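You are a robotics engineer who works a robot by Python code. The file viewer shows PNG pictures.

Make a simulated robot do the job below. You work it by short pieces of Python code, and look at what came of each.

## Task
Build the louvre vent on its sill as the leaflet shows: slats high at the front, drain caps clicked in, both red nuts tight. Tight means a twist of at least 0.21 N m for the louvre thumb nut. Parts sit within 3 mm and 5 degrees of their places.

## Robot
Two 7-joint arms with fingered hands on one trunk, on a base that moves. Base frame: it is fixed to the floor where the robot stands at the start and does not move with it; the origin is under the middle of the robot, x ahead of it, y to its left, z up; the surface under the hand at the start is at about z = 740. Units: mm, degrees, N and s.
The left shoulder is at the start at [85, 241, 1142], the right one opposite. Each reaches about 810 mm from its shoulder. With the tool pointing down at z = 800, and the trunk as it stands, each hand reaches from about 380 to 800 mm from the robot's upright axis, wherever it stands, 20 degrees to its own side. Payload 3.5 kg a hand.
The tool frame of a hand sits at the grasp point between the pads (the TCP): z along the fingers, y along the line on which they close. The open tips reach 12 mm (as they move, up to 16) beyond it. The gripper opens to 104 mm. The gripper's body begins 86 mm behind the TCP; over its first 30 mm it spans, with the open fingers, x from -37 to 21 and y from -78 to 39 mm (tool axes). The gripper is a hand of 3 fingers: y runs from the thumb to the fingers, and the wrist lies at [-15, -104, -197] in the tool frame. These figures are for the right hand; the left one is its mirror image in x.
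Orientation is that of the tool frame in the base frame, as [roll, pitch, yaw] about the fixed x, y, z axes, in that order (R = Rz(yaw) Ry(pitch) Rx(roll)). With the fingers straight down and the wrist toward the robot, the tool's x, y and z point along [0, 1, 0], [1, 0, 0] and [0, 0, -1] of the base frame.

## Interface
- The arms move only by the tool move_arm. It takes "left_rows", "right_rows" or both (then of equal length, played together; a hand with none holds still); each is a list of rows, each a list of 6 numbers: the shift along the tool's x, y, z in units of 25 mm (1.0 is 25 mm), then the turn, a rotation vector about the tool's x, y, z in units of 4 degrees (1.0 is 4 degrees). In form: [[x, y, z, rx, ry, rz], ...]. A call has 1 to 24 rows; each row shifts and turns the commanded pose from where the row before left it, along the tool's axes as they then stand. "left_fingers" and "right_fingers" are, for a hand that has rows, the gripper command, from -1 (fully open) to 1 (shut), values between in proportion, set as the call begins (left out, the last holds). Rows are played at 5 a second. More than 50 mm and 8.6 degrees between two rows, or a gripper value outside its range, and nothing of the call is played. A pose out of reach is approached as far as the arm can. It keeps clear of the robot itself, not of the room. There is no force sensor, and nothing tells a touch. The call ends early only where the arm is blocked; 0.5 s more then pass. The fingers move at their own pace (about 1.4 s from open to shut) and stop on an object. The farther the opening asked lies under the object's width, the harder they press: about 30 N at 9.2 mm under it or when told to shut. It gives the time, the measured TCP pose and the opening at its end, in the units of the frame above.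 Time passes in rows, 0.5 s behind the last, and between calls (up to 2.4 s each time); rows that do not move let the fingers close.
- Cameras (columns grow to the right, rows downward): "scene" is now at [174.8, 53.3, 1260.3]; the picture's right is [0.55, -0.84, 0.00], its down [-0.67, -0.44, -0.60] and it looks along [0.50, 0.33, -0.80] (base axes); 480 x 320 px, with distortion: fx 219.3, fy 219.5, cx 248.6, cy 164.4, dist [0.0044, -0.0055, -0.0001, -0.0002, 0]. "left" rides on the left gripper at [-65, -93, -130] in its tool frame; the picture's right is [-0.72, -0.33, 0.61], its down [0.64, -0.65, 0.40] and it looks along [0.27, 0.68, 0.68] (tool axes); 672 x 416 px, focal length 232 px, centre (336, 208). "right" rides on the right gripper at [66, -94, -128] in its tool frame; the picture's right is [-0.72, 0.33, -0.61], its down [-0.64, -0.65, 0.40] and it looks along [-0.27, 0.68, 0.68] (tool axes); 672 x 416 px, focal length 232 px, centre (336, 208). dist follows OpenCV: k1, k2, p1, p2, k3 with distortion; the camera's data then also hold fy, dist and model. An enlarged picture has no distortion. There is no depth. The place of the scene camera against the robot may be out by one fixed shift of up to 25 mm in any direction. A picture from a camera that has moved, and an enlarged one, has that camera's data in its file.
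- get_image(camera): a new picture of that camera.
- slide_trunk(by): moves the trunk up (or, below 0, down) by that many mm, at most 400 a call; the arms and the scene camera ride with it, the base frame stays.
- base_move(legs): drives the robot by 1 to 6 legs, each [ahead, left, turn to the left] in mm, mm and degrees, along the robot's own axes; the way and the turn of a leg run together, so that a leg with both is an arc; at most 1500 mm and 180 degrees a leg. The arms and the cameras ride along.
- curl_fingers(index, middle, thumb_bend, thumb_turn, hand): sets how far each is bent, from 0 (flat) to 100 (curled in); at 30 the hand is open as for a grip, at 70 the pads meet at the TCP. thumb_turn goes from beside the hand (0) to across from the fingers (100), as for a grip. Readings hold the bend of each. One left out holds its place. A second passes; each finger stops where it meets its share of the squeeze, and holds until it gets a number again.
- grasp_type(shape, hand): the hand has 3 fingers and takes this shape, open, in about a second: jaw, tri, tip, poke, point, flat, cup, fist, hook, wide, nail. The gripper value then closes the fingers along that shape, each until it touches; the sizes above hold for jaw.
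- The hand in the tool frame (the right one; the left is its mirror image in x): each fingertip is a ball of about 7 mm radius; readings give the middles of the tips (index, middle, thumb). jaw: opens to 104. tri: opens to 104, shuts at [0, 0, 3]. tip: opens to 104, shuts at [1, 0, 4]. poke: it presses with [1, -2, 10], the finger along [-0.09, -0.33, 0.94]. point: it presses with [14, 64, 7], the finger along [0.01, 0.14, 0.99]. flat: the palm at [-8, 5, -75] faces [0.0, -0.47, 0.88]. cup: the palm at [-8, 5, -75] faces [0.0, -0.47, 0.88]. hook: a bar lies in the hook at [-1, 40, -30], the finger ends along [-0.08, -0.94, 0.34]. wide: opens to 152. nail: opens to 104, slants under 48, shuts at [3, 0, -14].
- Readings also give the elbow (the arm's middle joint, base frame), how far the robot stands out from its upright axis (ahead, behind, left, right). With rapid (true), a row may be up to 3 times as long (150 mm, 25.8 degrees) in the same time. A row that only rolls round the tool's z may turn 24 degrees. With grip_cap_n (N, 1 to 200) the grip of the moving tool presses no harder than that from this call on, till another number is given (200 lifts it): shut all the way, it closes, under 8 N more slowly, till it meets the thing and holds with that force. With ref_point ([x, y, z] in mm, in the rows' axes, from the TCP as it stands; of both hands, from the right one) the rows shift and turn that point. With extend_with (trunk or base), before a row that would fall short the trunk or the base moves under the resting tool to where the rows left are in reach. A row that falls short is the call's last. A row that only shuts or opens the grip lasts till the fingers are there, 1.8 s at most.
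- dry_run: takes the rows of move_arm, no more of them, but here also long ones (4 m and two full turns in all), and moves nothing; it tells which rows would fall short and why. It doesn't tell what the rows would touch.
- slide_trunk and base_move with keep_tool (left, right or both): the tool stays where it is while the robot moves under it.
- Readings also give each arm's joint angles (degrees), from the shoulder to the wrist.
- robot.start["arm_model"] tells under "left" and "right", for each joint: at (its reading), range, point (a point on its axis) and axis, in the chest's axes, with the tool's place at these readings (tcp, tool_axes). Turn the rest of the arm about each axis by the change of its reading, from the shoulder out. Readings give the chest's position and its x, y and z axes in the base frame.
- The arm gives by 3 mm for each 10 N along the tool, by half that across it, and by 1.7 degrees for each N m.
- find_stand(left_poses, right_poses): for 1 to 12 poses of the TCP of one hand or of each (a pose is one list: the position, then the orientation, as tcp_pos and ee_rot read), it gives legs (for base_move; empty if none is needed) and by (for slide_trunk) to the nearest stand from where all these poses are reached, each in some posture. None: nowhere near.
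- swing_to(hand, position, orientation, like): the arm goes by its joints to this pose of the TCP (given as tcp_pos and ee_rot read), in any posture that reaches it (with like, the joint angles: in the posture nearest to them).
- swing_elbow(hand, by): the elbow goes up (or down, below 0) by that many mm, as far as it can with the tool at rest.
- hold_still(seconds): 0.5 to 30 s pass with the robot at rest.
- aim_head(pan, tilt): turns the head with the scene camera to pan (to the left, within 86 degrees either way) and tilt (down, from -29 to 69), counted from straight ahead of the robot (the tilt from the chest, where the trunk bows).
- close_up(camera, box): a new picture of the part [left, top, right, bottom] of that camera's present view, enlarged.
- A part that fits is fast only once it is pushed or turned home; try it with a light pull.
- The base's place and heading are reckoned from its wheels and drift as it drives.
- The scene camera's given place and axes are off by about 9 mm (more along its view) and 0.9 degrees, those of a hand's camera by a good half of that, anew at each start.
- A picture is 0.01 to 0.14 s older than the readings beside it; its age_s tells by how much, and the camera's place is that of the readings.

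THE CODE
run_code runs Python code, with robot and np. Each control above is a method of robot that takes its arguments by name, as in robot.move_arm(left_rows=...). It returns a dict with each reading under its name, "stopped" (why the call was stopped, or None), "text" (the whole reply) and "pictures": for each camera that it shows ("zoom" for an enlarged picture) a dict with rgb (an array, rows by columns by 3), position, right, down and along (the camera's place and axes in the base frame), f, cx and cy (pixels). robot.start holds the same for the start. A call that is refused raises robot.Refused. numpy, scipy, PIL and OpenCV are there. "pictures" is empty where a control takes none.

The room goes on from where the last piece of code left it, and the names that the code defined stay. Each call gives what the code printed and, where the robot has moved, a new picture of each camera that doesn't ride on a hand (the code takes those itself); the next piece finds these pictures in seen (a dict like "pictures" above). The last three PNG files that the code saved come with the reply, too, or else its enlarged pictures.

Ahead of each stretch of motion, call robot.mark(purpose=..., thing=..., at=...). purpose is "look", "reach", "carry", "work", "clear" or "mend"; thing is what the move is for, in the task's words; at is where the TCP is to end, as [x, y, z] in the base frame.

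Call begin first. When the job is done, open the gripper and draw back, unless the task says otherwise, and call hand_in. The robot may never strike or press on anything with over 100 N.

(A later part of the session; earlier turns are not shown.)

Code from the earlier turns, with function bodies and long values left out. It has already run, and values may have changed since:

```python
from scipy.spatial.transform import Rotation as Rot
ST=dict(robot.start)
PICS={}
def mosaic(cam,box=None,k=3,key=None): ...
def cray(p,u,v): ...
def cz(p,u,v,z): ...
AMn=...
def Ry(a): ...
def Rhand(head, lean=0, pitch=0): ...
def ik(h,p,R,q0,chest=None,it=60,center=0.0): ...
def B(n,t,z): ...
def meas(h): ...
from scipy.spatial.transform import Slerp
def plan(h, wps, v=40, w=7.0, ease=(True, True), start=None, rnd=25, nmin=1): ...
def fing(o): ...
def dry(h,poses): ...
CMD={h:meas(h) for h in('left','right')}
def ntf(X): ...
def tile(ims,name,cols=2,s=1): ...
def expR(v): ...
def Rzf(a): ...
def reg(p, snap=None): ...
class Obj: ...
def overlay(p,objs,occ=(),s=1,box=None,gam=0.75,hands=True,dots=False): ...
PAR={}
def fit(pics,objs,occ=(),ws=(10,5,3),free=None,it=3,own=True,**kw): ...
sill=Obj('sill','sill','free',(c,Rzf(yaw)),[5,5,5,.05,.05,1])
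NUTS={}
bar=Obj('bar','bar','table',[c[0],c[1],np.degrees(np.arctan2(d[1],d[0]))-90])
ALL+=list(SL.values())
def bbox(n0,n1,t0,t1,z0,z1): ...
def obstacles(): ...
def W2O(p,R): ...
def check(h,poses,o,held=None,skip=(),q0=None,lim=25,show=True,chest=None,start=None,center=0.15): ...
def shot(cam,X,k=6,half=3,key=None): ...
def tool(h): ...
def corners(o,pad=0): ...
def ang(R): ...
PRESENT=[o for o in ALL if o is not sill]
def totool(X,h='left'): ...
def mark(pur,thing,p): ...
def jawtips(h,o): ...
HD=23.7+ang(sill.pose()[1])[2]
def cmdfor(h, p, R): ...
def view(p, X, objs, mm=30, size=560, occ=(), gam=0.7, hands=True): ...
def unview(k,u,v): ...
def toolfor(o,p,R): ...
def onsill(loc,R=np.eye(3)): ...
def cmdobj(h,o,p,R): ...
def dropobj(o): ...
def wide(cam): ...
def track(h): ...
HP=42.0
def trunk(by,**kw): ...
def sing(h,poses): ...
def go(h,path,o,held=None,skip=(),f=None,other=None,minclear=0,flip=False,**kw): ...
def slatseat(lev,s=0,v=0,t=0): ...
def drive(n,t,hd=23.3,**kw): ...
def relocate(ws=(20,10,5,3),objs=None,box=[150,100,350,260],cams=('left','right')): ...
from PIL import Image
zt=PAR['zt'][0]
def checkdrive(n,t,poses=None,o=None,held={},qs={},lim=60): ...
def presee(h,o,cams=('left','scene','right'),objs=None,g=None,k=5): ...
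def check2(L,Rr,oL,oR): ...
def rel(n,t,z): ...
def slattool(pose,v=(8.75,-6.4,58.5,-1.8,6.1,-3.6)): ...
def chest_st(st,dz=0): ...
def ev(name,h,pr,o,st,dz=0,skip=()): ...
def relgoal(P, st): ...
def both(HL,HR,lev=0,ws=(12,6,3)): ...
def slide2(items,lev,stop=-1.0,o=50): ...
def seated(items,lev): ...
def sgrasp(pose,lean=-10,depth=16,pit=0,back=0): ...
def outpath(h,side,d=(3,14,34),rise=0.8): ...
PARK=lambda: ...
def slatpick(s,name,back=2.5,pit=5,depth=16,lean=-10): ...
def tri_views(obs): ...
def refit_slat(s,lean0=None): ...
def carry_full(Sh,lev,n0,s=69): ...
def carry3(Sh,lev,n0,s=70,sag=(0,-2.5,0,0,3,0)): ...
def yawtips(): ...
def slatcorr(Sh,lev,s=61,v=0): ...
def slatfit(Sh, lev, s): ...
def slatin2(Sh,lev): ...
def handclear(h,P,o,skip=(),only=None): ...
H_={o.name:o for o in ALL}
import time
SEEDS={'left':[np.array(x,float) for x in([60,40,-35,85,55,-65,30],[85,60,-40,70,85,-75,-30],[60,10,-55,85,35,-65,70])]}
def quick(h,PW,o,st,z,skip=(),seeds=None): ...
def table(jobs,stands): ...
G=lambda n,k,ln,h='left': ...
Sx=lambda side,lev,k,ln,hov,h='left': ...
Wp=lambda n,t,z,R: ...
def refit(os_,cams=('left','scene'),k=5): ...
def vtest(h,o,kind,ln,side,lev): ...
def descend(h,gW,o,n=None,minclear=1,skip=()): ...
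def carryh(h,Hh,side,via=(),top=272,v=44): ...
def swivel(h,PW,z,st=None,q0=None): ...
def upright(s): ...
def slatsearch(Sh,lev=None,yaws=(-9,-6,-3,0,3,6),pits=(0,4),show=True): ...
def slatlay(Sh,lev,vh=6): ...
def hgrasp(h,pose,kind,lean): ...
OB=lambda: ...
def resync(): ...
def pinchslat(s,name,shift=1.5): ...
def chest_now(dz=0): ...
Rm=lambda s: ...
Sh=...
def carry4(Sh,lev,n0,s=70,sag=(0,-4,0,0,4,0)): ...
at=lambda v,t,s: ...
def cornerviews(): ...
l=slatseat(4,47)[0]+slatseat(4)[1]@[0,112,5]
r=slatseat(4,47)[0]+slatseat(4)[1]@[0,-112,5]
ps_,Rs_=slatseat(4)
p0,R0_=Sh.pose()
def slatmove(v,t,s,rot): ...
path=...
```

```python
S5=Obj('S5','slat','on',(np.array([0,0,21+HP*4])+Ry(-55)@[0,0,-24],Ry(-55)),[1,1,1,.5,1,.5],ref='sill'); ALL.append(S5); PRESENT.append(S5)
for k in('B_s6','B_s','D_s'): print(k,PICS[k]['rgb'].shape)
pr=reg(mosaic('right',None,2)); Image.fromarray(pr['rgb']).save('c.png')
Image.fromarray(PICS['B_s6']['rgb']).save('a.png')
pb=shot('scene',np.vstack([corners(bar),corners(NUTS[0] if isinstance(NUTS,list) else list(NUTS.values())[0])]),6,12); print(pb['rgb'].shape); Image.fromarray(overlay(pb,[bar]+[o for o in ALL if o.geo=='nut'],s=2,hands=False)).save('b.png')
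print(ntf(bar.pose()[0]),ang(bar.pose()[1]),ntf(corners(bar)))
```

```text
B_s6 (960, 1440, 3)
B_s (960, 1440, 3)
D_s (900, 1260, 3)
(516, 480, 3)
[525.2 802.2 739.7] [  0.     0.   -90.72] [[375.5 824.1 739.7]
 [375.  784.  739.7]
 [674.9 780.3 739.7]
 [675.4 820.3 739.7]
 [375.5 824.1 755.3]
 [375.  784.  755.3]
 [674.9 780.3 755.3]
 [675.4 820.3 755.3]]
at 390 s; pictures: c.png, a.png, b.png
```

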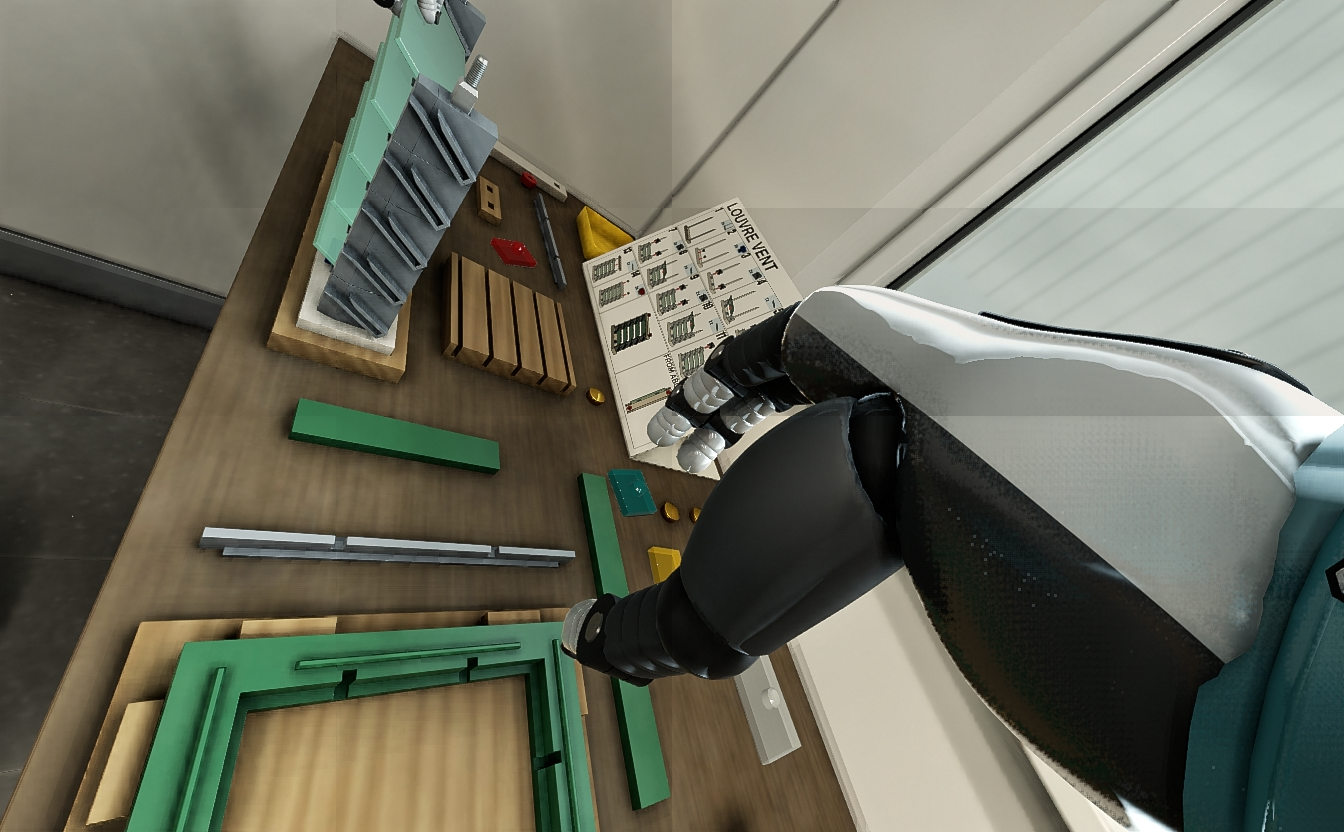

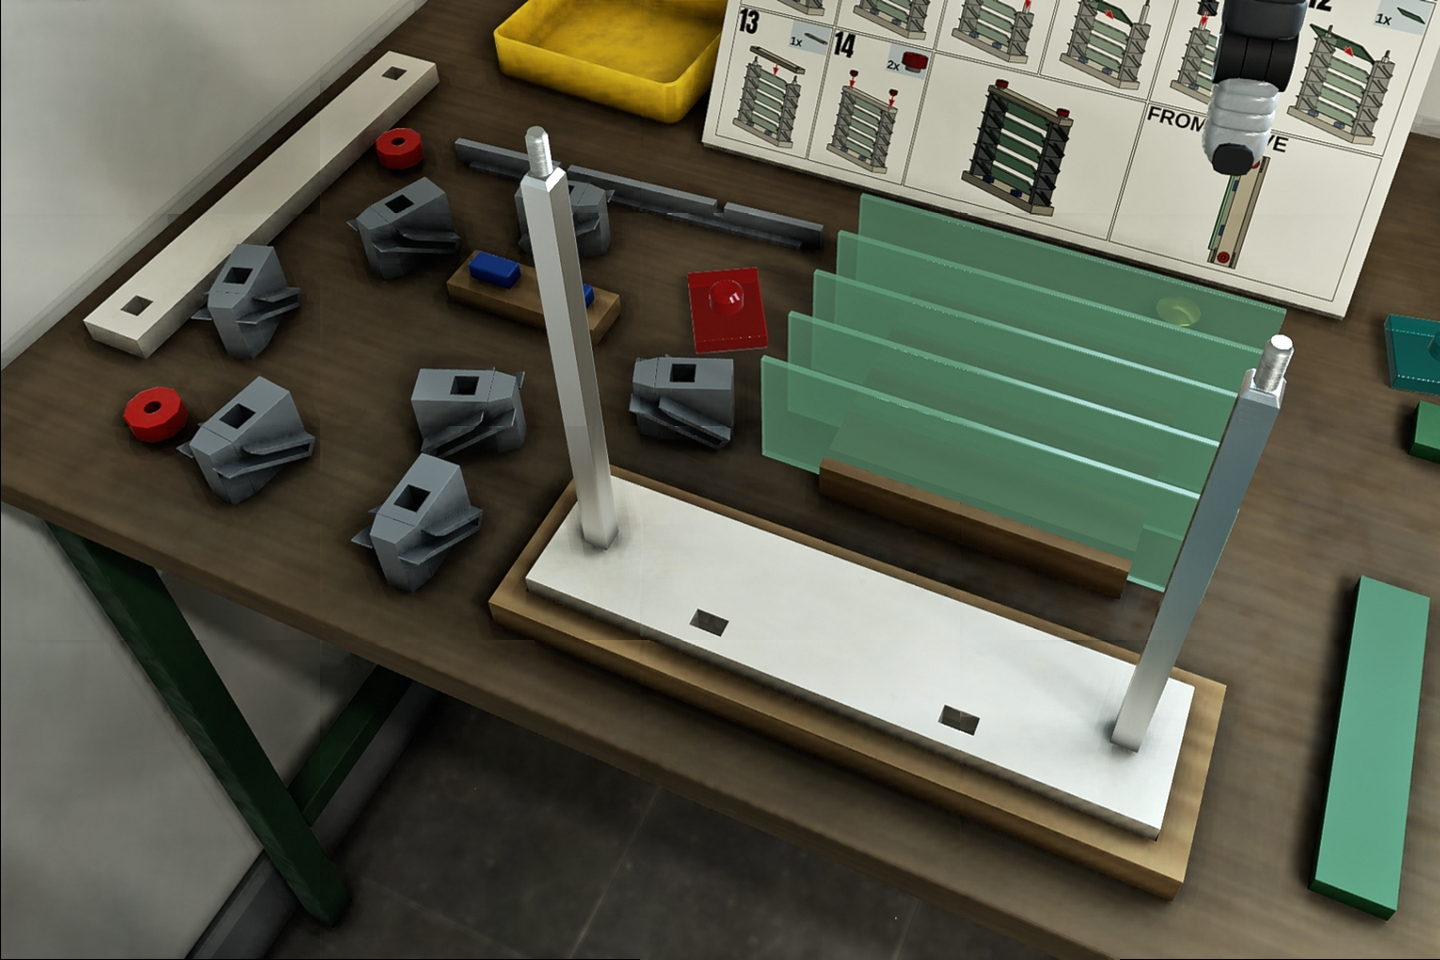

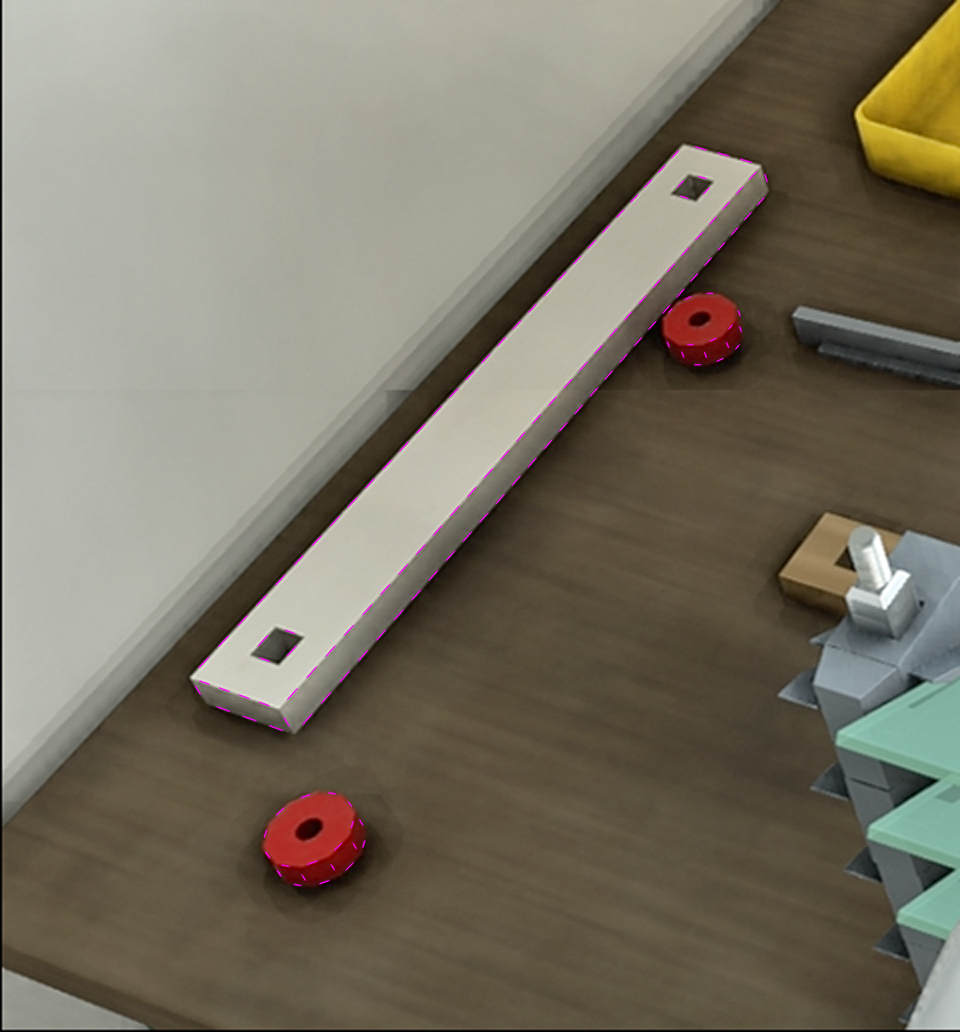

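```python
for uv in((0,825),(390,414),(775,2)): print('table edge',ntf(cz(pb,uv[0]/2,uv[1]/2,zt)))
Xc=np.array([B(890,857,760),B(890,857,1300)]); Q=[shot(c,Xc,4,25) for c in('scene','right')]
ims=[view(p,B(890,857,z),[],90,480,gam=1.0) for p in Q for z in(800,1050,1250)]; tile(ims,'a.png',3)
```

```text
table edge [310.4 856.1 739.7]
table edge [512.6 852.9 739.7]
table edge [787.4 851.3 739.7]
at 390 s; pictures: a.png
```

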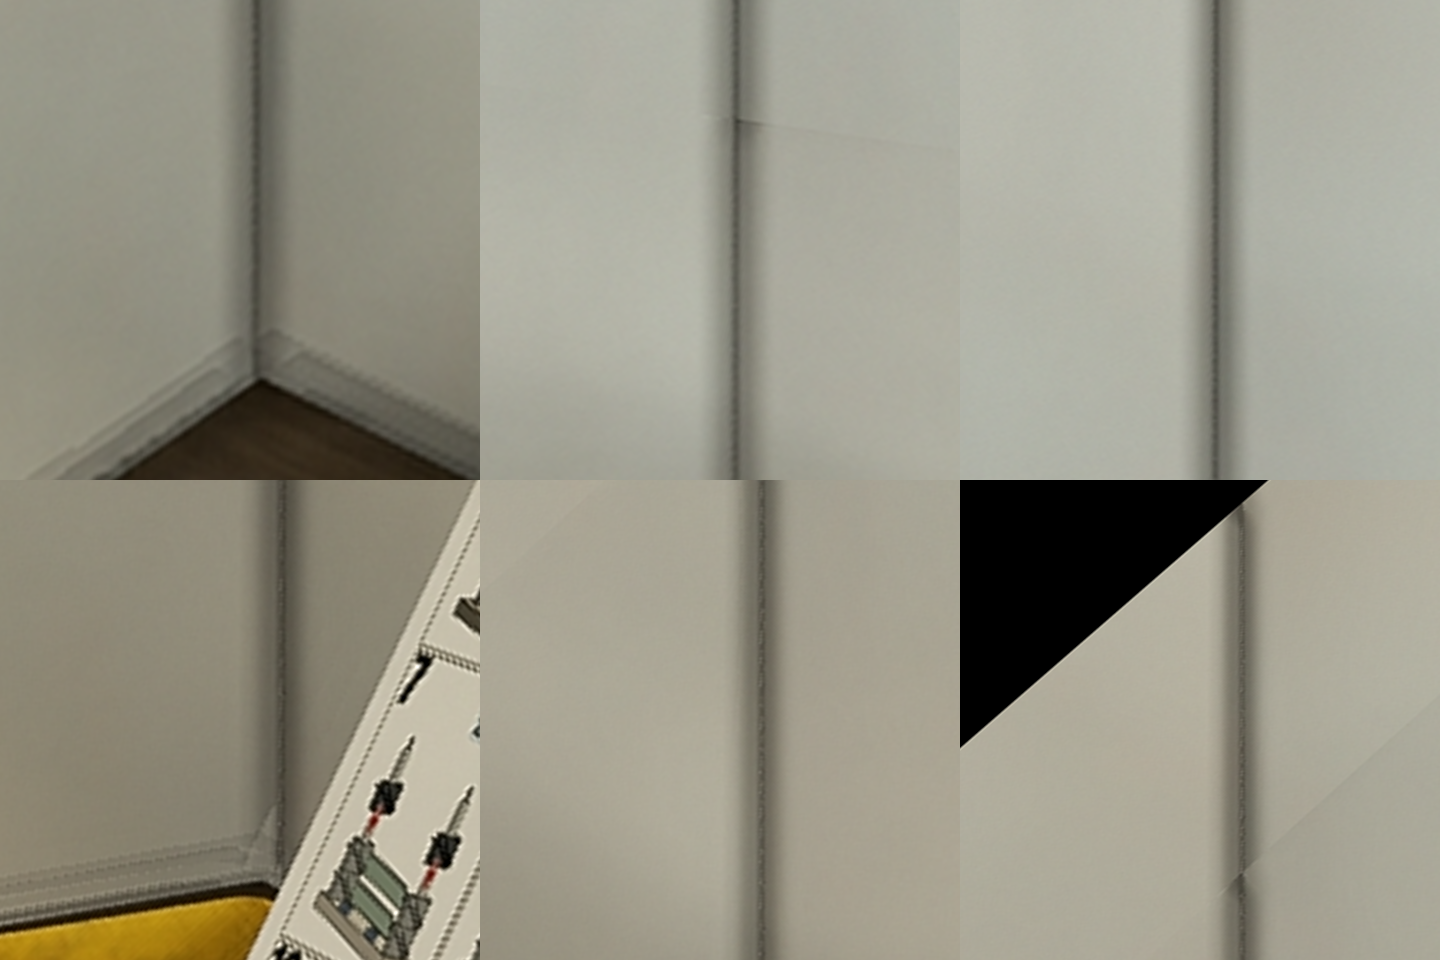

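```python
def hline(k,u,v):
    p,uv=unview(k,u,v); o,d=cray(p,*uv); return o[:2],d[:2]/np.linalg.norm(d[:2])
for (k1,u1),(k2,u2) in(((-6,256),(-3,281)),((-5,256),(-2,282)),((-4,256),(-1,282))):
    o1,d1=hline(k1,u1,240);o2,d2=hline(k2,u2,240); s=np.linalg.solve(np.c_[d1,-d2],o2-o1); print(ntf(np.r_[o1+d1*s[0],0]))
p,uv=unview(-6,260,378); print('table corner',ntf(cz(p,*uv,zt)))
def bgrasp(pose,lean=-10,pit=0,z=9.6,dy=0):
    p,R=pose; Rt=R@Rhand(180,0,pit)@Rhand(0,0).T@Rhand(0,lean); return p+R@np.array([-dy,0,z])-Rt@np.array([1.5,0,3.6]),Rt
def barseat(dz=0): return onsill([0,0,210+dz],Rzf(180))
gb=bgrasp(bar.pose()); print(ntf(gb[0]),ang(gb[1]),ang(bgrasp(barseat())[1]))
SEEDS['left']=SEEDS['left'][:3]+[np.array([60,0,-40,80,-40,-70,120.]),np.array([70,10,-90,70,0,-60,140.])]
jobs=[('bar-10','left',bgrasp(bar.pose(),-10)),('bar 0','left',bgrasp(bar.pose(),0)),('barhov','left',bgrasp(barseat(45))),('barseat','left',bgrasp(barseat()))]
table(jobs,[(n,t,z) for n in(-140,-80,-20) for t in(250,350,450) for z in(1100,1200)])
```

```text
[916.6 871.    0. ]
[917.5 871.7   0. ]
[917.5 871.7   0. ]
table corner [891.3 848.2 739.7]
[526.1 802.2 753.1] [180.    10.   179.28] [-179.97   10.05   89.31]
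stand              bar-10        bar 0         barhov        barseat      
(-140, 250, 1100)  17/j4         --            21/j4         17/j4        
(-140, 250, 1200)  --            --            22/j4         21/j4        
(-140, 350, 1100)  25/j6         13/j4         24/j6         24/j6        
(-140, 350, 1200)  --            --            25/j6         24/j6        
(-140, 450, 1100)  20/j6         19/j6         24/j2         24/j2        
(-140, 450, 1200)  --            --            24/j2         23/j2        
(-80, 250, 1100)   27/j6         25/j6         9/j4          5/j4         
(-80, 250, 1200)   --            --            9/j4          8/j4         
(-80, 350, 1100)   19/j6         17/j6         21/j4         17/j4        
(-80, 350, 1200)   30/j4         --            20/j4         20/j6        
(-80, 450, 1100)   14/j6         10/j6         23/j2         23/j2        
(-80, 450, 1200)   29/j6         13/j4         23/j6         20/j6        
(-20, 250, 1100)   22/j6         21/j6         --            --           
(-20, 250, 1200)   40/j6         27/j4         --            --           
(-20, 350, 1100)   15/j6 c-26    12/j6 c-15    12/j4         8/j4         
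(-20, 350, 1200)   28/j6         24/j6         10/j4         10/j4        
(-20, 450, 1100)   12/j6         11/j6         21/j2         19/j2        
(-20, 450, 1200)   21/j6         19/j6         20/j2         17/j6
at 390 s; pictures: none, as the robot has not moved
```

```python
_obst0=obstacles
def obstacles():
    O=_obst0(); O['wall']=bbox(-1500,920,873,1000,0,2500); O['back']=bbox(915,1000,-1500,900,0,2500); return O
def turnrange(h,side,st,z,mg0=7):
    ch=chest_st(st,z-ST['chest position'][2]); c=onsill([0,128*side,245])[0]; m=AMn[h]; P=lambda a:W2O(c,Rhand(HD+a,0)); a0=-20 if h=='left' else 20
    q,e,pts=ik(h,*P(a0),SEEDS[h][0],ch,it=40,center=.8); q,e,pts=ik(h,*P(a0),q,ch,it=20)
    if e>2: return '--'
    out=[]
    for sg in(1,-1):
        qq=q.copy(); a=a0; why=''
        while abs(a-a0)<200:
            q2,e,pts=ik(h,*P(a+sg*10),qq,ch,it=8,center=.6); q2,e,pts=ik(h,*P(a+sg*10),q2,ch,it=4); mg=np.minimum(q2-m['rng'][:,0],m['rng'][:,1]-q2); mg[3]=min(mg[3],q2[3]-18)
            S=ch[0]+ch[1]@np.array([20,543.5 if h=='left' else -543.5,0]); p_,R_=P(a+sg*10); d=np.linalg.norm(p_+R_@np.array([15 if h=='left' else -15,-104,-197])-S)
            if e>2 or mg.min()<mg0: why='j%d'%(mg.argmin()+1); break
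            if d<315: why='s'; break
            a+=sg*10; qq=q2
        out.append('%d%s'%(a,why))
    return '..'.join(out)
t0=time.time()
for st in((-140,200),(-140,300),(-80,250),(-80,350),(-200,300)):
    for z in(1200,1330): print(st,z,'L/left',turnrange('left',1,st,z),' R/left',turnrange('left',-1,st,z),' R/right',turnrange('right',-1,st,z),' L/right',turnrange('right',1,st,z))
print(time.time()-t0)
```

```text
(-140, 200) 1200 L/left 40j6..-120j6  R/left 50j6..-150j6  R/right 150j6..-50j6  L/right --
(-140, 200) 1330 L/left 50j6..-130j6  R/left 30j6..-140j6  R/right 130j4..-30j6  L/right --
(-140, 300) 1200 L/left 40j6..-140j6  R/left 40j2..-130j2  R/right 140j6..-60j6  L/right 100j2..10j2
(-140, 300) 1330 L/left 30j6..-150j6  R/left 30j2..-110j4  R/right 150j4..-30j6  L/right 80j2..20j2
(-80, 250) 1200 L/left -20j4..-140j6  R/left 60j6..-160j6  R/right 160j6..-70j7  L/right 20j2..20j2
(-80, 250) 1330 L/left 30j6..-160j6  R/left 10j6..-160j2  R/right 170j6..-10j6  L/right 20j2..20j2
(-80, 350) 1200 L/left 70j7..-160j6  R/left 10j2..-140j2  R/right 160j6..-70j7  L/right 150j2..-20j2
(-80, 350) 1330 L/left 20j6..-170j6  R/left 10j2..-120j2  R/right 170j6..-20j6  L/right 130j2..-20j2
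(-200, 300) 1200 L/left 50j6..-120j6  R/left 30j2..-100j4  R/right 130j6..-50j6  L/right 80j2..20j2
(-200, 300) 1330 L/left 50j6..-110j4  R/left 20j2..-80j4  R/right 110j4..-50j6  L/right 20j2..20j2
12.227379560470581
at 390 s; pictures: none, as the robot has not moved
```

```python
DEST=(-100,290); p,R=CMD['left']; ax=W2O(np.zeros(3),slatseat(4)[1])[1][:,2]; back=[(p+ax*d,R) for d in(6,20,36)]
Rw=W2O(np.zeros(3),Rhand(HD+45,-8))[1]; sl=Slerp([0,1],Rot.from_matrix([R,Rw])); Rm=lambda s:sl(s).as_matrix()
tL=Wp(440,490,1110,Rw)
a=plan('left',[Wp(310,345,1052,Rm(.15)),Wp(390,390,1095,Rm(.6)),tL],start=back[-1],ease=(False,True),v=40,w=7.6)
q,_=check('left',back+a,16,lim=50); check('left',back+a,16,lim=0,center=0); print(dry('left',back+a)[:100],sing('left',back+a))
checkdrive(*DEST,{'left':tL},{'left':16},qs={'left':q},lim=100)
d=chest_st(DEST)[0]-chest_now()[0]
for dz in(-100,-200,-278):
    P=(tL[0]+d+[0,0,dz],tL[1]); q,_=check('left',[P],16,q0=q,start=P,chest=chest_st(DEST,dz),lim=70,center=0)
```

```text
left 14 rows; ikerr 0.1; margin 10 (j2 row 6); q [35, 21, -1, 91, 1, -92, 42] elb [91, 450, 1168]; S5 3(finger,1), S4 8(thumb,0), S3 50(thumb,0)
left 14 rows; ikerr 0.1; margin 2 (j2 row 6); q [43, -9, 32, 91, -30, -83, 9] elb [129, 310, 1181]; 
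every row is in reach
left fingertips at the last pose, as now bent (base frame): [[211.0, 635.0, 11 [518, 508, 496, 465, 446, 438, 435, 436, 440, 442, 447, 456, 466, 473]
drive left 
drive right R5_rib 84(finger,1.00), R5 84(finger,1.00), postR 94(finger,1.00)
left 1 rows; ikerr 0.0; margin 21 (j6 row 0); q [34, 21, 1, 97, 1, -94, 42] elb [113, 648, 1059]; 
left 1 rows; ikerr 0.0; margin 18 (j6 row 0); q [34, 22, 2, 104, 2, -97, 42] elb [121, 653, 948]; 
left 1 rows; ikerr 0.0; margin 15 (j6 row 0); q [34, 23, 4, 110, 3, -100, 42] elb [128, 657, 860];
at 390 s; pictures: scene
```

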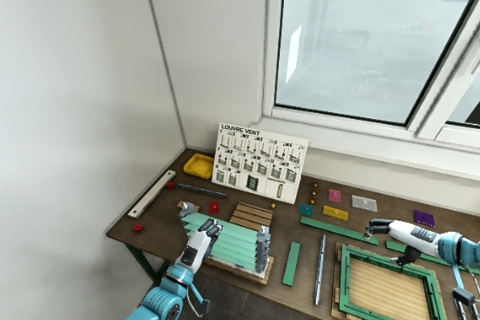

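```python
mark('clear','glass slat',tL[0]); go('left',[CMD['left']]*2+back+a,16,f=fing(16),minclear=2); dropobj(Sh)
checkdrive(*DEST,lim=100)
mark('reach','head bar',W2O(*bgrasp(bar.pose()))[0]); drive(*DEST); ps=relocate(objs=OB(),box=[130,100,350,300]); resync()
q=np.array(ST['left_joint angles'])
for dz in(-100,-200,-278):
    P=(CMD['left'][0]+[0,0,dz],CMD['left'][1]); q,_=check('left',[P],16,q0=q,start=P,chest=chest_now(dz),lim=90,center=0)
```

```text
left 16 rows; ikerr 0.1; margin 8 (j2 row 7); q [35, 21, -1, 91, 1, -92, 42] elb [91, 450, 1168]; S5 3(finger,3), S4 6(thumb,0)
left read-cmd [-0.4 -0.1  3.8] [0.35 0.08 0.24] open 14.3 elb [  94.  429. 1163.] q [35, 16, 5, 92, -5, -92, 36]
drive left 
drive right R5_rib 84(finger,1.00), R5 84(finger,1.00), postR 94(finger,1.00)
left read-cmd [-1.1  3.4  3.1] [ 0.27 -0.11  0.44] open 14.3 elb [ 114.  614. 1162.] q [35, 15, 5, 92, -5, -92, 36]
right read-cmd [ 0.4  5.1 -0.4] [-0.26  0.25  0.06] open 62.9 elb [  72. -118. 1190.] q [33, 37, -37, 81, 83, -51, -49]
robot [-101.  293.    0.] 23.1 [597.0, 240.0, 451.0, 485.0]
stand10 [ 1.96 -4.82  0.08] [array([ 0.8, -0.2,  0.4, -0. ,  0. , -0. ]), array([-0.6,  0.3, -0.4,  0. ,  0.1, -0. ]), array([ 0.1, -0.2, -1.1, -0. ,  0.1, -0. ])]
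true-cmd [-0.16  0.2   2.27  0.36 -0.06  0.09]
true-cmd [ 0.16 -0.2  -1.79 -0.2   0.31 -0.33]
left 1 rows; ikerr 0.0; margin 21 (j6 row 0); q [35, 16, 6, 97, -4, -94, 36] elb [121, 620, 1052]; 
left 1 rows; ikerr 0.0; margin 18 (j6 row 0); q [35, 16, 7, 104, -3, -97, 36] elb [130, 623, 940]; 
left 1 rows; ikerr 0.0; margin 15 (j6 row 0); q [35, 17, 9, 110, -2, -100, 35] elb [137, 626, 851]; L5_rib 76(cam,0), cblock 78(finger,0), table 80(finger,0), L5 83(cam,0), L4_rib 88(cam,0), L4 90(cam,0)
at 398 s; pictures: scene, 3863_zoom.png, 3864_zoom.png, 3865_zoom.png
```

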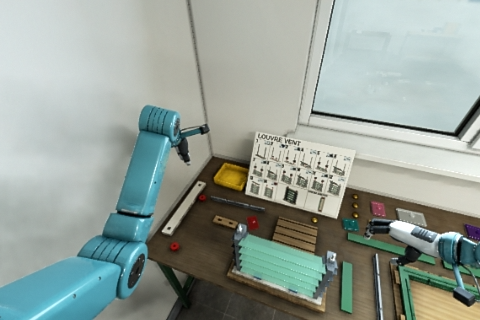

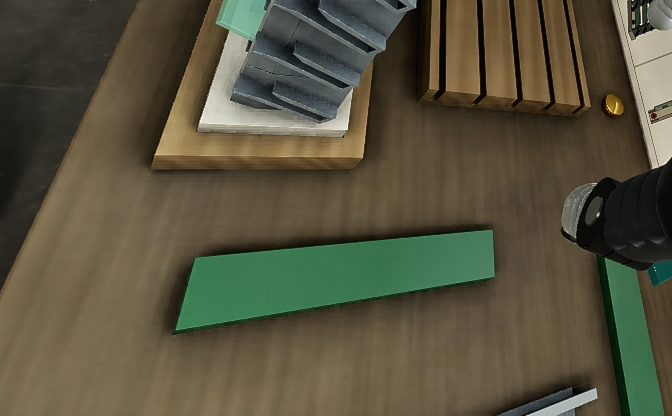

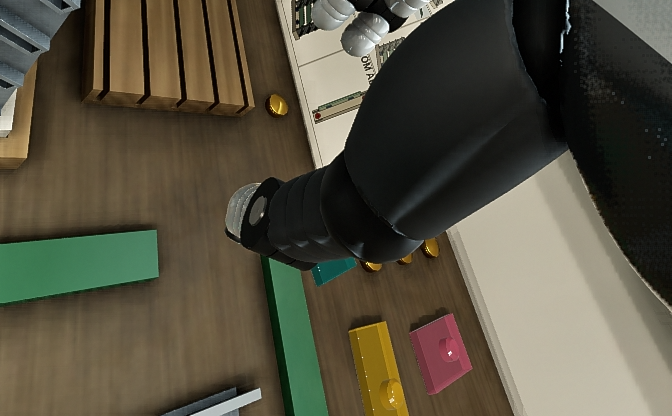

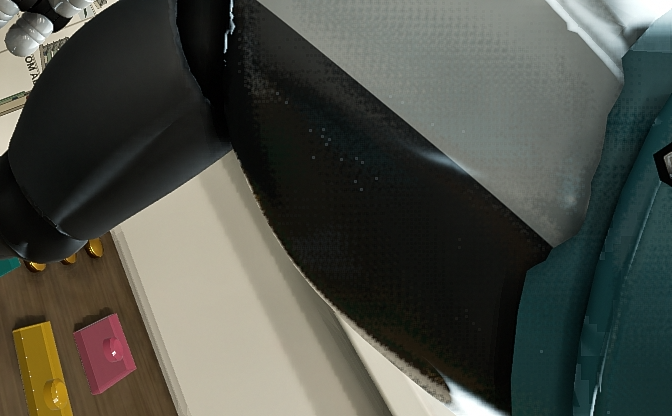

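```python
import inspect
print(ntf(bar.pose()[0]),ang(bar.pose()[1]), ntf(tool('left')[0]))
g=bgrasp(bar.pose(),lean=-10); print(ntf(g[0]), g[1].round(2))
r=check('left',[(CMD['left'][0]+[0,0,-278],CMD['left'][1])],14,chest=(chest_now()[0]+[0,0,-278],chest_now()[1]))
print(r)
```

```text
[525.2 802.2 739.7] [  0.     0.   -90.72] [ 459.8  680.9 1112.3]
[526.1 802.2 753.1] [[-0.91 -0.39  0.16]
 [-0.38  0.92  0.07]
 [-0.17  0.   -0.98]]
left 1 rows; ikerr 0.0; margin 23 (j6 row 0); q [35, 17, 3, 91, -3, -92, 38] elb [114, 625, 886]; 
(array([ 35.1 ,  17.15,   2.97,  91.29,  -3.03, -91.95,  37.98]), {'table': (np.float64(79.65506392024997), 'finger', 0), 'wall': (np.float64(145.86775458878824), 'body', 0), 'back': (np.float64(418.26604408716685), 'finger', 0), 'wsill': (np.float64(347.60501121579483), 'finger', 0), 'sill': (np.float64(187.62601898000926), 'forearm', 0), 'board': (np.float64(177.87826104600992), 'thumb', 0), 'postL': (np.float64(96.42154467287092), 'cam', 0), 'postR': (np.float64(339.8682825380633), 'cam', 0), 'rail': (np.float64(133.7054504584775), 'finger', 0), 'tray': (np.float64(222.7548459320552), 'finger', 0), 'tile': (np.float64(168.60960489586566), 'thumb', 0), 'rack': (np.float64(259.2663068656268), 'cam', 0), 'leaf': (np.float64(239.63167414454995), 'finger', 0), 'cblock': (np.float64(77.63434326581427), 'finger', 0), 'bar': (np.float64(103.66320741204932), 'finger', 0), 'nutF': (np.float64(126.49117763047477), 'thumb', 0), 'nutB': (np.float64(123.91463496723864), 'finger', 0), 'cap1': (np.float64(236.12379329841704), 'forearm', 0), 'cap2': (np.float64(330.6821876481554), 'cam', 0), 'R1': (np.float64(368.9276260269704), 'cam', 0), 'R1_rib': (np.float64(366.63645505346193), 'cam', 0), 'L1': (np.float64(171.2833463562475), 'forearm', 0), 'L1_rib': (np.float64(172.46794827046256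), 'forearm', 0), 'S1': (np.float64(177.89580667850717), 'forearm', 0), 'L2': (np.float64(140.1463748800729), 'cam', 0), 'L2_rib': (np.float64(144.36505730527617), 'cam', 0), 'R2': (np.float64(353.03308374804885), 'cam', 0), 'R2_rib': (np.float64(349.4023415529441), 'cam', 0), 'S2': (np.float64(157.35900112753916), 'forearm', 0), 'R3': (np.float64(341.3224724952467), 'cam', 0), 'R3_rib': (np.float64(336.28634417948166), 'cam', 0), 'L3': (np.float64(110.8339263939653), 'cam', 0), 'L3_rib': (np.float64(112.56127751577003), 'cam', 0), 'S3': (np.float64(141.479861967766), 'forearm', 0), 'L4': (np.float64(89.92076266593975), 'cam', 0), 'L4_rib': (np.float64(87.83689052938593), 'cam', 0), 'R4': (np.float64(334.2086805996557), 'cam', 0), 'R4_rib': (np.float64(327.7520686714894), 'cam', 0), 'S4': (np.float64(125.23602317547068), 'cam', 0), 'L5': (np.float64(82.553339034794), 'cam', 0), 'L5_rib': (np.float64(75.72178690370203), 'cam', 0), 'R5': (np.float64(331.9629468209158), 'cam', 0), 'R5_rib': (np.float64(324.13857724107334), 'cam', 0), 'S5': (np.float64(109.52747893787051), 'cam', 0), 'prack': (np.float64(1186.4586520381147), 'cam', 0), 'wposts': (np.float64(1227.4623599938352), 'cam', 0), 'wboard': (np.float64(1223.1960644415224), 'cam', 0), 'frame': (np.float64(623.9395461757728), 'cam', 0), 'gstrip': (np.float64(1081.4922432228473), 'cam', 0), 'lgreen': (np.float64(829.4820351672124), 'cam', 0), 'rails': (np.float64(990.989371402268), 'cam', 0), 'block': (np.float64(1154.9324334491846), 'upper', 0), 'btile': (np.float64(1130.2746903876082), 'cam', 0), 'otile': (np.float64(1003.7088929018134), 'cam', 0), 'otherhand': (np.float64(413.33529951479744), 'cam', 0)})
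at 398 s; pictures: none, as the robot has not moved
```

```python
trunk(-278,keep_tool='right')
print(ntf(meas('left')[0]))
p=wide('left'); ps=wide('scene')
Image.fromarray(overlay(p,[bar,sill]+NUTS) if False else p['rgb']).save('a.png')
```

```text
left read-cmd [-0.2 -1.9  3.8] [ 0.37 -0.15  0.19] open 14.3 elb [147. 595. 847.] q [37, 10, 13, 110, -8, -100, 28]
right read-cmd [-1.2 -1.9 -1.4] [-0.17  0.23 -0.21] open 62.9 elb [ 164. -176. 1004.] q [64, 51, -26, 114, 88, -77, -9]
chest [-140.4, 260.5, 1110.7] 12.5 [-205.0, 549.0]
[459.6 683.5 835.8]
at 402 s; pictures: scene, a.png
```

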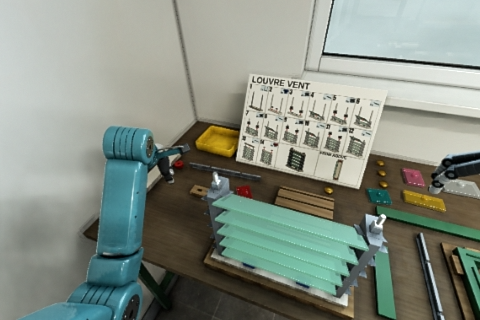

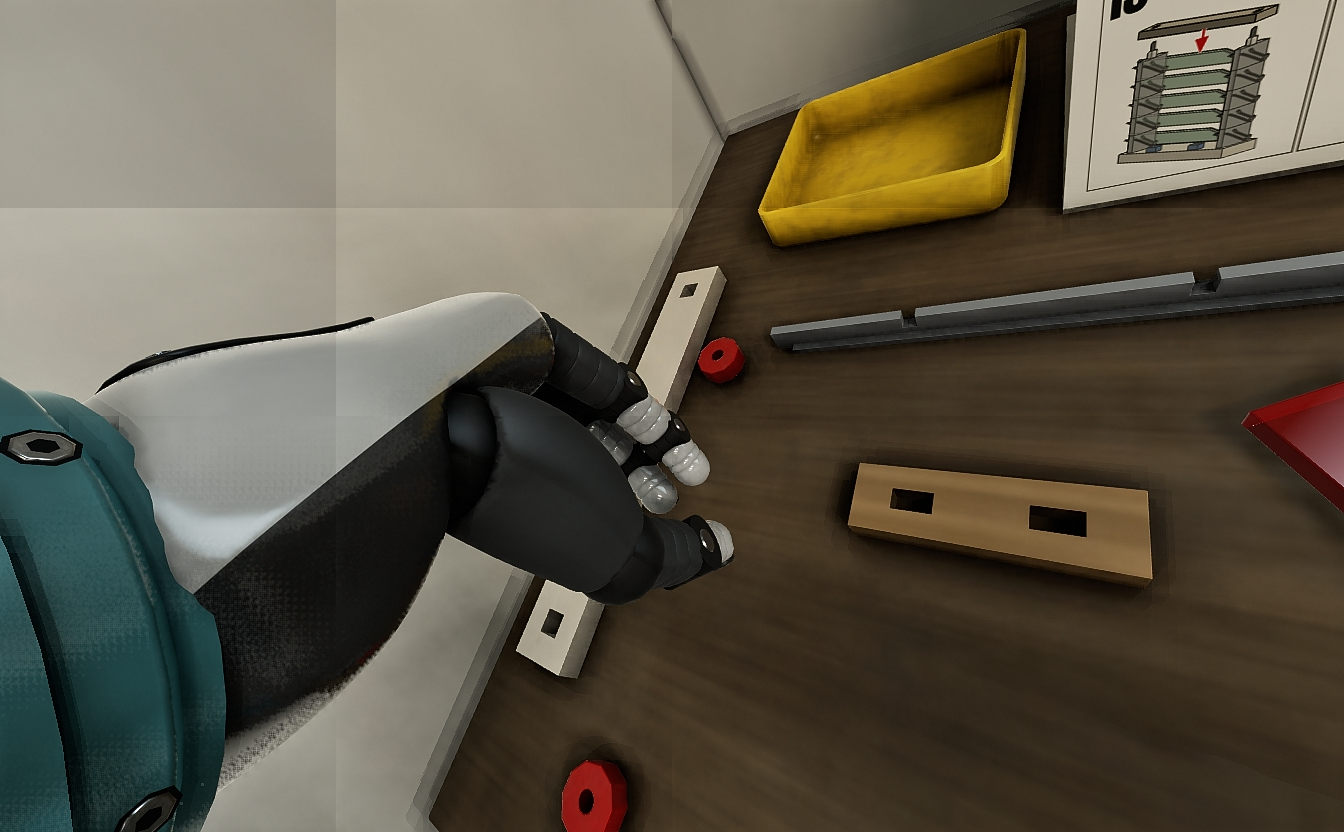

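```python
print([o.name for o in OB()])
pl=wide('left'); psn=reg(mosaic('scene',[130,130,400,310],4))
fit([pl,psn],OB(),ALL,ws=(10,6,3),free=[pl['d'],psn['d']],seg=30); track('left')
print(ntf(bar.pose()[0]),ang(bar.pose()[1]),[ (o.name,ntf(o.pose()[0])) for o in NUTS])
tile([view(pl,bar.pose()[0]+[0,0,10],[bar]+NUTS,170,700,occ=ALL),view(psn,bar.pose()[0],[bar]+NUTS,170,700,occ=ALL)],'a.png',2)
z=robot.close_up(camera='scene',box=[232,135,312,175])['pictures']['zoom']; Image.fromarray(z['rgb']).save('b.png')
```

```text
['sill', 'cblock', 'bar', 'R1', 'L1', 'S1', 'L2', 'R2', 'S2', 'R3', 'L3', 'S3', 'L4', 'R4', 'S4', 'L5', 'R5', 'S5']
true-cmd [-0.41 -0.01  3.33  0.38 -0.14  0.08]
Traceback (most recent call last):
  File "code249", line 4, in <module>
    print(ntf(bar.pose()[0]),ang(bar.pose()[1]),[ (o.name,ntf(o.pose()[0])) for o in NUTS])
                                                   ^^^^^^
AttributeError: 'str' object has no attribute 'name'
at 402 s; pictures: 3899_zoom.png, 3900_zoom.png, 3901_zoom.png
```

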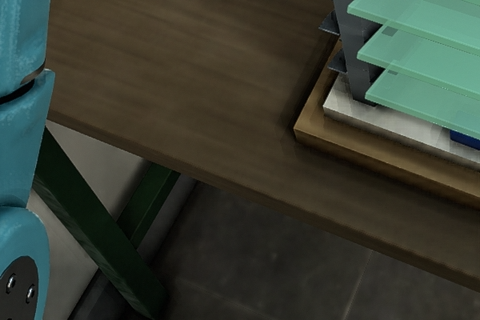

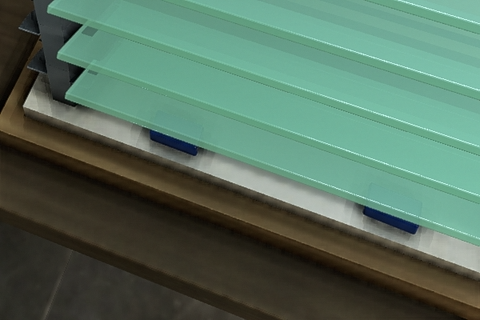

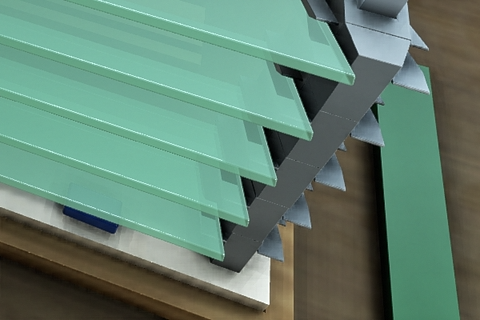

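```python
print(NUTS); NF,NB=H_['nutF'],H_['nutB']
print(ntf(bar.pose()[0]),ang(bar.pose()[1]),[ (o.name,ntf(o.pose()[0]),o in ALL) for o in (NF,NB)])
tile([view(pl,bar.pose()[0]+[0,0,10],[bar,NF,NB],170,700,occ=ALL),view(psn,bar.pose()[0],[bar,NF,NB],170,700,occ=ALL)],'a.png',2)
z=robot.close_up(camera='scene',box=[232,135,312,175])['pictures']['zoom']; Image.fromarray(z['rgb']).save('b.png')
print(PAR['g_bar'])
```

```text
{'nutF': <Obj object at 0x7f41d8bece60>, 'nutB': <Obj object at 0x7f41d8b5f930>}
[525.2 802.2 739.7] [  0.     0.   -90.72] [('nutF', array([337.6, 738.5, 739.7]), True), ('nutB', array([586. , 750.6, 739.7]), True)]
[ 40.06 299.93  15.61 255.86  13.08  13.1 ]
at 402 s; pictures: a.png, b.png
```

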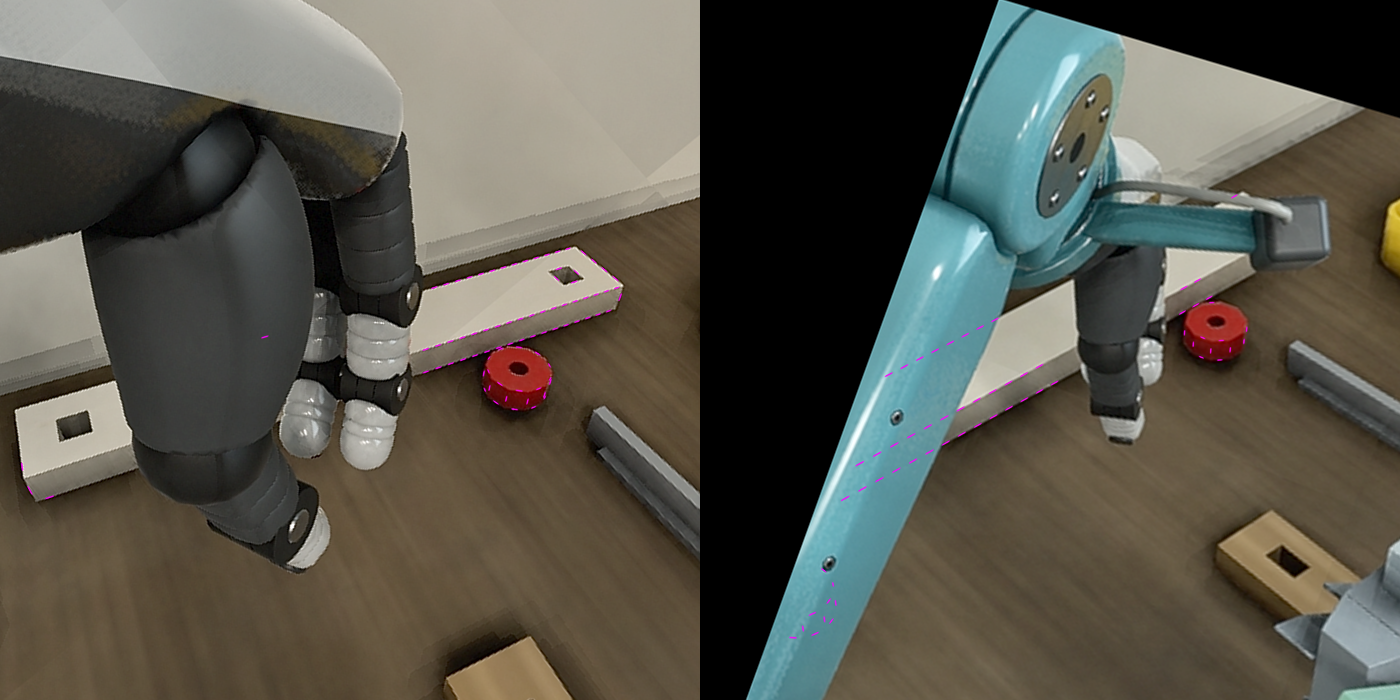

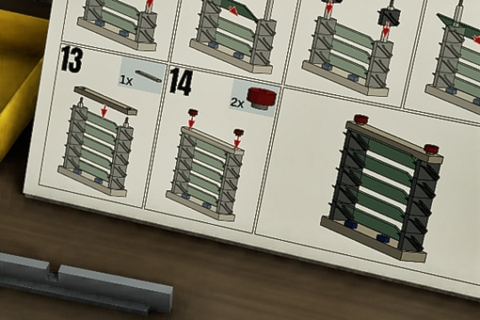

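```python
gW=bgrasp(bar.pose(),lean=-10); g=cmdfor('left',*gW); print(ntf(g[0]))
hov=(g[0]+[0,0,30],g[1])
path=plan('left',[(hov[0]+B(-6,-14,14)-B(0,0,0),g[1]),hov],v=32,w=7)
print(len(path))
q,b=check('left',path,54); print(dry('left',path),sing('left',path))
q,b=check('left',path+[(g[0]+[0,0,15],g[1]),g],54); print(sing('left',[g]))
```

```text
[527.3 806.4 749.7]
9
left 9 rows; ikerr 0.0; margin 16 (j6 row 0); q [57, 11, 20, 63, -36, -84, 66] elb [223, 600, 914]; bar 16(finger,8), wall 17(finger,8)
every row is in reach
left fingertips at the last pose, as now bent (base frame): [[158.0, 966.0, 781.0], [143.0, 960.0, 778.0], [165.0, 935.0, 781.0]] [417, 427, 439, 452, 466, 481, 497, 508, 511]
left 11 rows; ikerr 0.0; margin 16 (j6 row 0); q [56, 10, 21, 59, -37, -79, 69] elb [220, 597, 909]; table -3(finger,10), bar 6(finger,10), wall 17(finger,8)
[520]
at 402 s; pictures: scene
```

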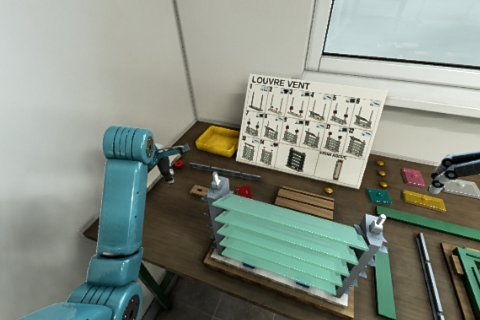

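```python
for o in (14,30,40,54,63): print(o,np.round(jawtips('left',o),1).tolist())
print(ST['left_fingertips'],ST['right_fingertips'],ST['right_opening'])
```

```text
14 [[-6.0, 14.0, 3.7], [11.0, 14.0, 3.7], [0.0, -14.5, 2.4]]
30 [[-6.0, 22.0, 3.7], [11.0, 22.0, 3.7], [0.0, -22.5, 2.4]]
40 [[-6.0, 27.0, 3.7], [11.0, 27.0, 3.7], [0.0, -27.5, 2.4]]
54 [[-6.0, 34.0, 3.7], [11.0, 34.0, 3.7], [0.0, -34.5, 2.4]]
63 [[-6.0, 38.5, 3.7], [11.0, 38.5, 3.7], [0.0, -39.0, 2.4]]
[[-5.8, 15.6, 4.4], [10.9, 15.7, 3.6], [0.4, -15.9, 3.3]] [[5.9, 39.5, 4.2], [-10.7, 38.2, 4.0], [0.5, -40.1, 2.5]] 62.9
at 402 s; pictures: none, as the robot has not moved
```

```python
mark('reach','head bar',g[0])
r=go('left',path,54,f=fing(54))
ps=presee('left',bar,cams=('left','scene'),objs=[bar,NB,H_['cblock']],k=3)
print(ntf(bar.pose()[0]),ang(bar.pose()[1]),totool('left',bar.pose()[0]) if False else '')
```

```text
left 9 rows; ikerr 0.0; margin 16 (j6 row 0); q [57, 11, 20, 63, -36, -84, 66] elb [223, 600, 914]; bar 16(finger,8), wall 17(finger,8)
left read-cmd [-1.5  0.1  3.8] [ 0.07 -0.17  0.12] open 51.7 elb [220. 613. 915.] q [56, 14, 15, 64, -31, -86, 69]
true-cmd [-1.38  0.19  3.44 -0.03 -0.13  0.08]
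['left_184/bar n146 med0.15 in100%', 'scene_184/bar n54 med0.12 in89%']
[525.2 802.2 739.7] [  0.     0.   -90.72]
at 405 s; pictures: scene, b.png
```

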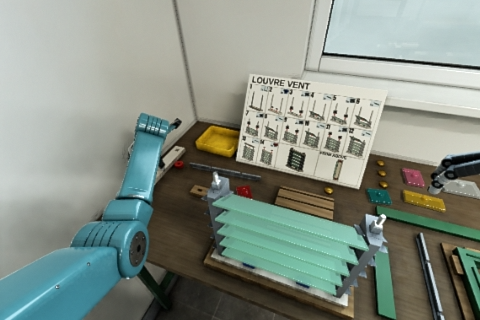

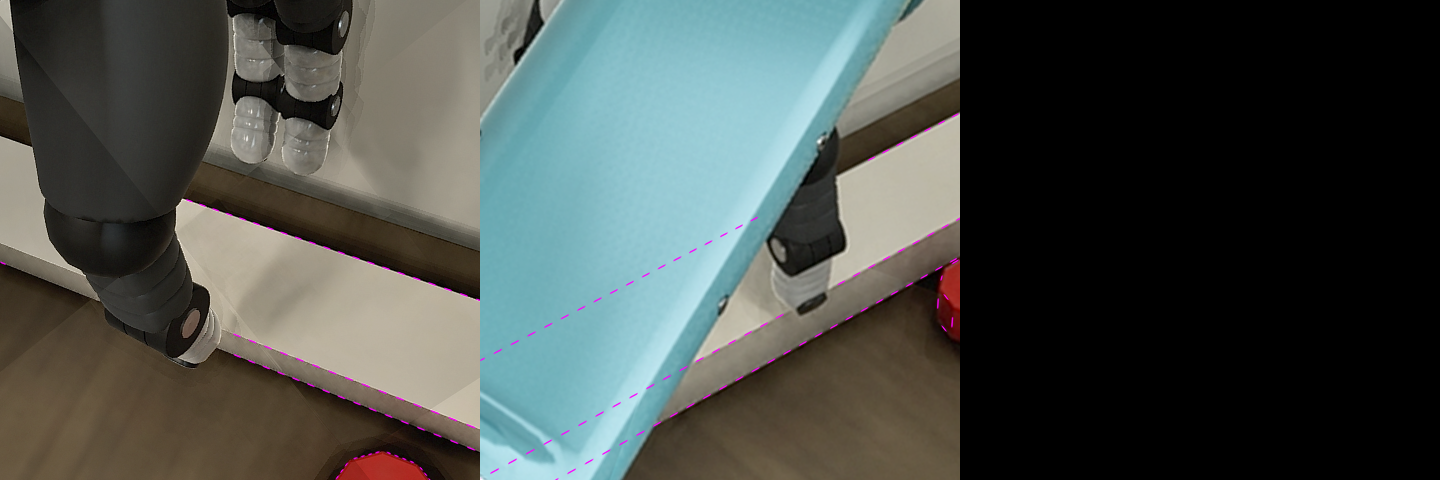

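```python
gW=bgrasp(bar.pose(),lean=-10,z=9.8); g=cmdfor('left',*gW); print((g[0]-CMD['left'][0]).round(2), ST['left_fingertips'])
p=CMD['left'][0]
path=[(np.r_[g[0][:2]+(p-g[0])[:2]*s2,g[0][2]+(p-g[0])[2]*s],g[1]) for s,s2 in((.8,.4),(.5,0),(.22,0),(.06,0),(0,0))]
r=go('left',path,52,skip=('table',),minclear=2)
pl=wide('left'); fit([pl],[bar,NB,H_['cblock']],ALL,ws=(6,3),free=[pl['d']],seg=30); track('left')
tp,tR=tool('left'); T=np.array(ST['left_fingertips'])@tR.T+tp; pb,Rb=bar.pose(); print(((T-pb)@Rb).round(1))
```

```text
[  0.97  -0.2  -29.91] [[-6.4, 31.8, 3.9], [10.5, 34.6, 3.2], [0.5, -35.0, 3.0]]
left 5 rows; ikerr 0.0; margin 31 (j6 row 0); q [55, 11, 19, 59, -36, -79, 70] elb [219, 600, 910]; bar 5(finger,2), wall 18(finger,0)
left read-cmd [-0.6 -0.6  4.8] [ 0.46 -0.03  0.16] open 51.7 elb [215. 612. 908.] q [55, 13, 15, 59, -32, -81, 72]
true-cmd [-0.64  0.44  3.98  0.34  0.06  0.06]
[[-31.8   8.6  11.6]
 [-34.6  -8.1   9.4]
 [ 35.    1.7  10.9]]
at 406 s; pictures: scene, 3931_zoom.png, 3932_zoom.png, 3933_zoom.png
```

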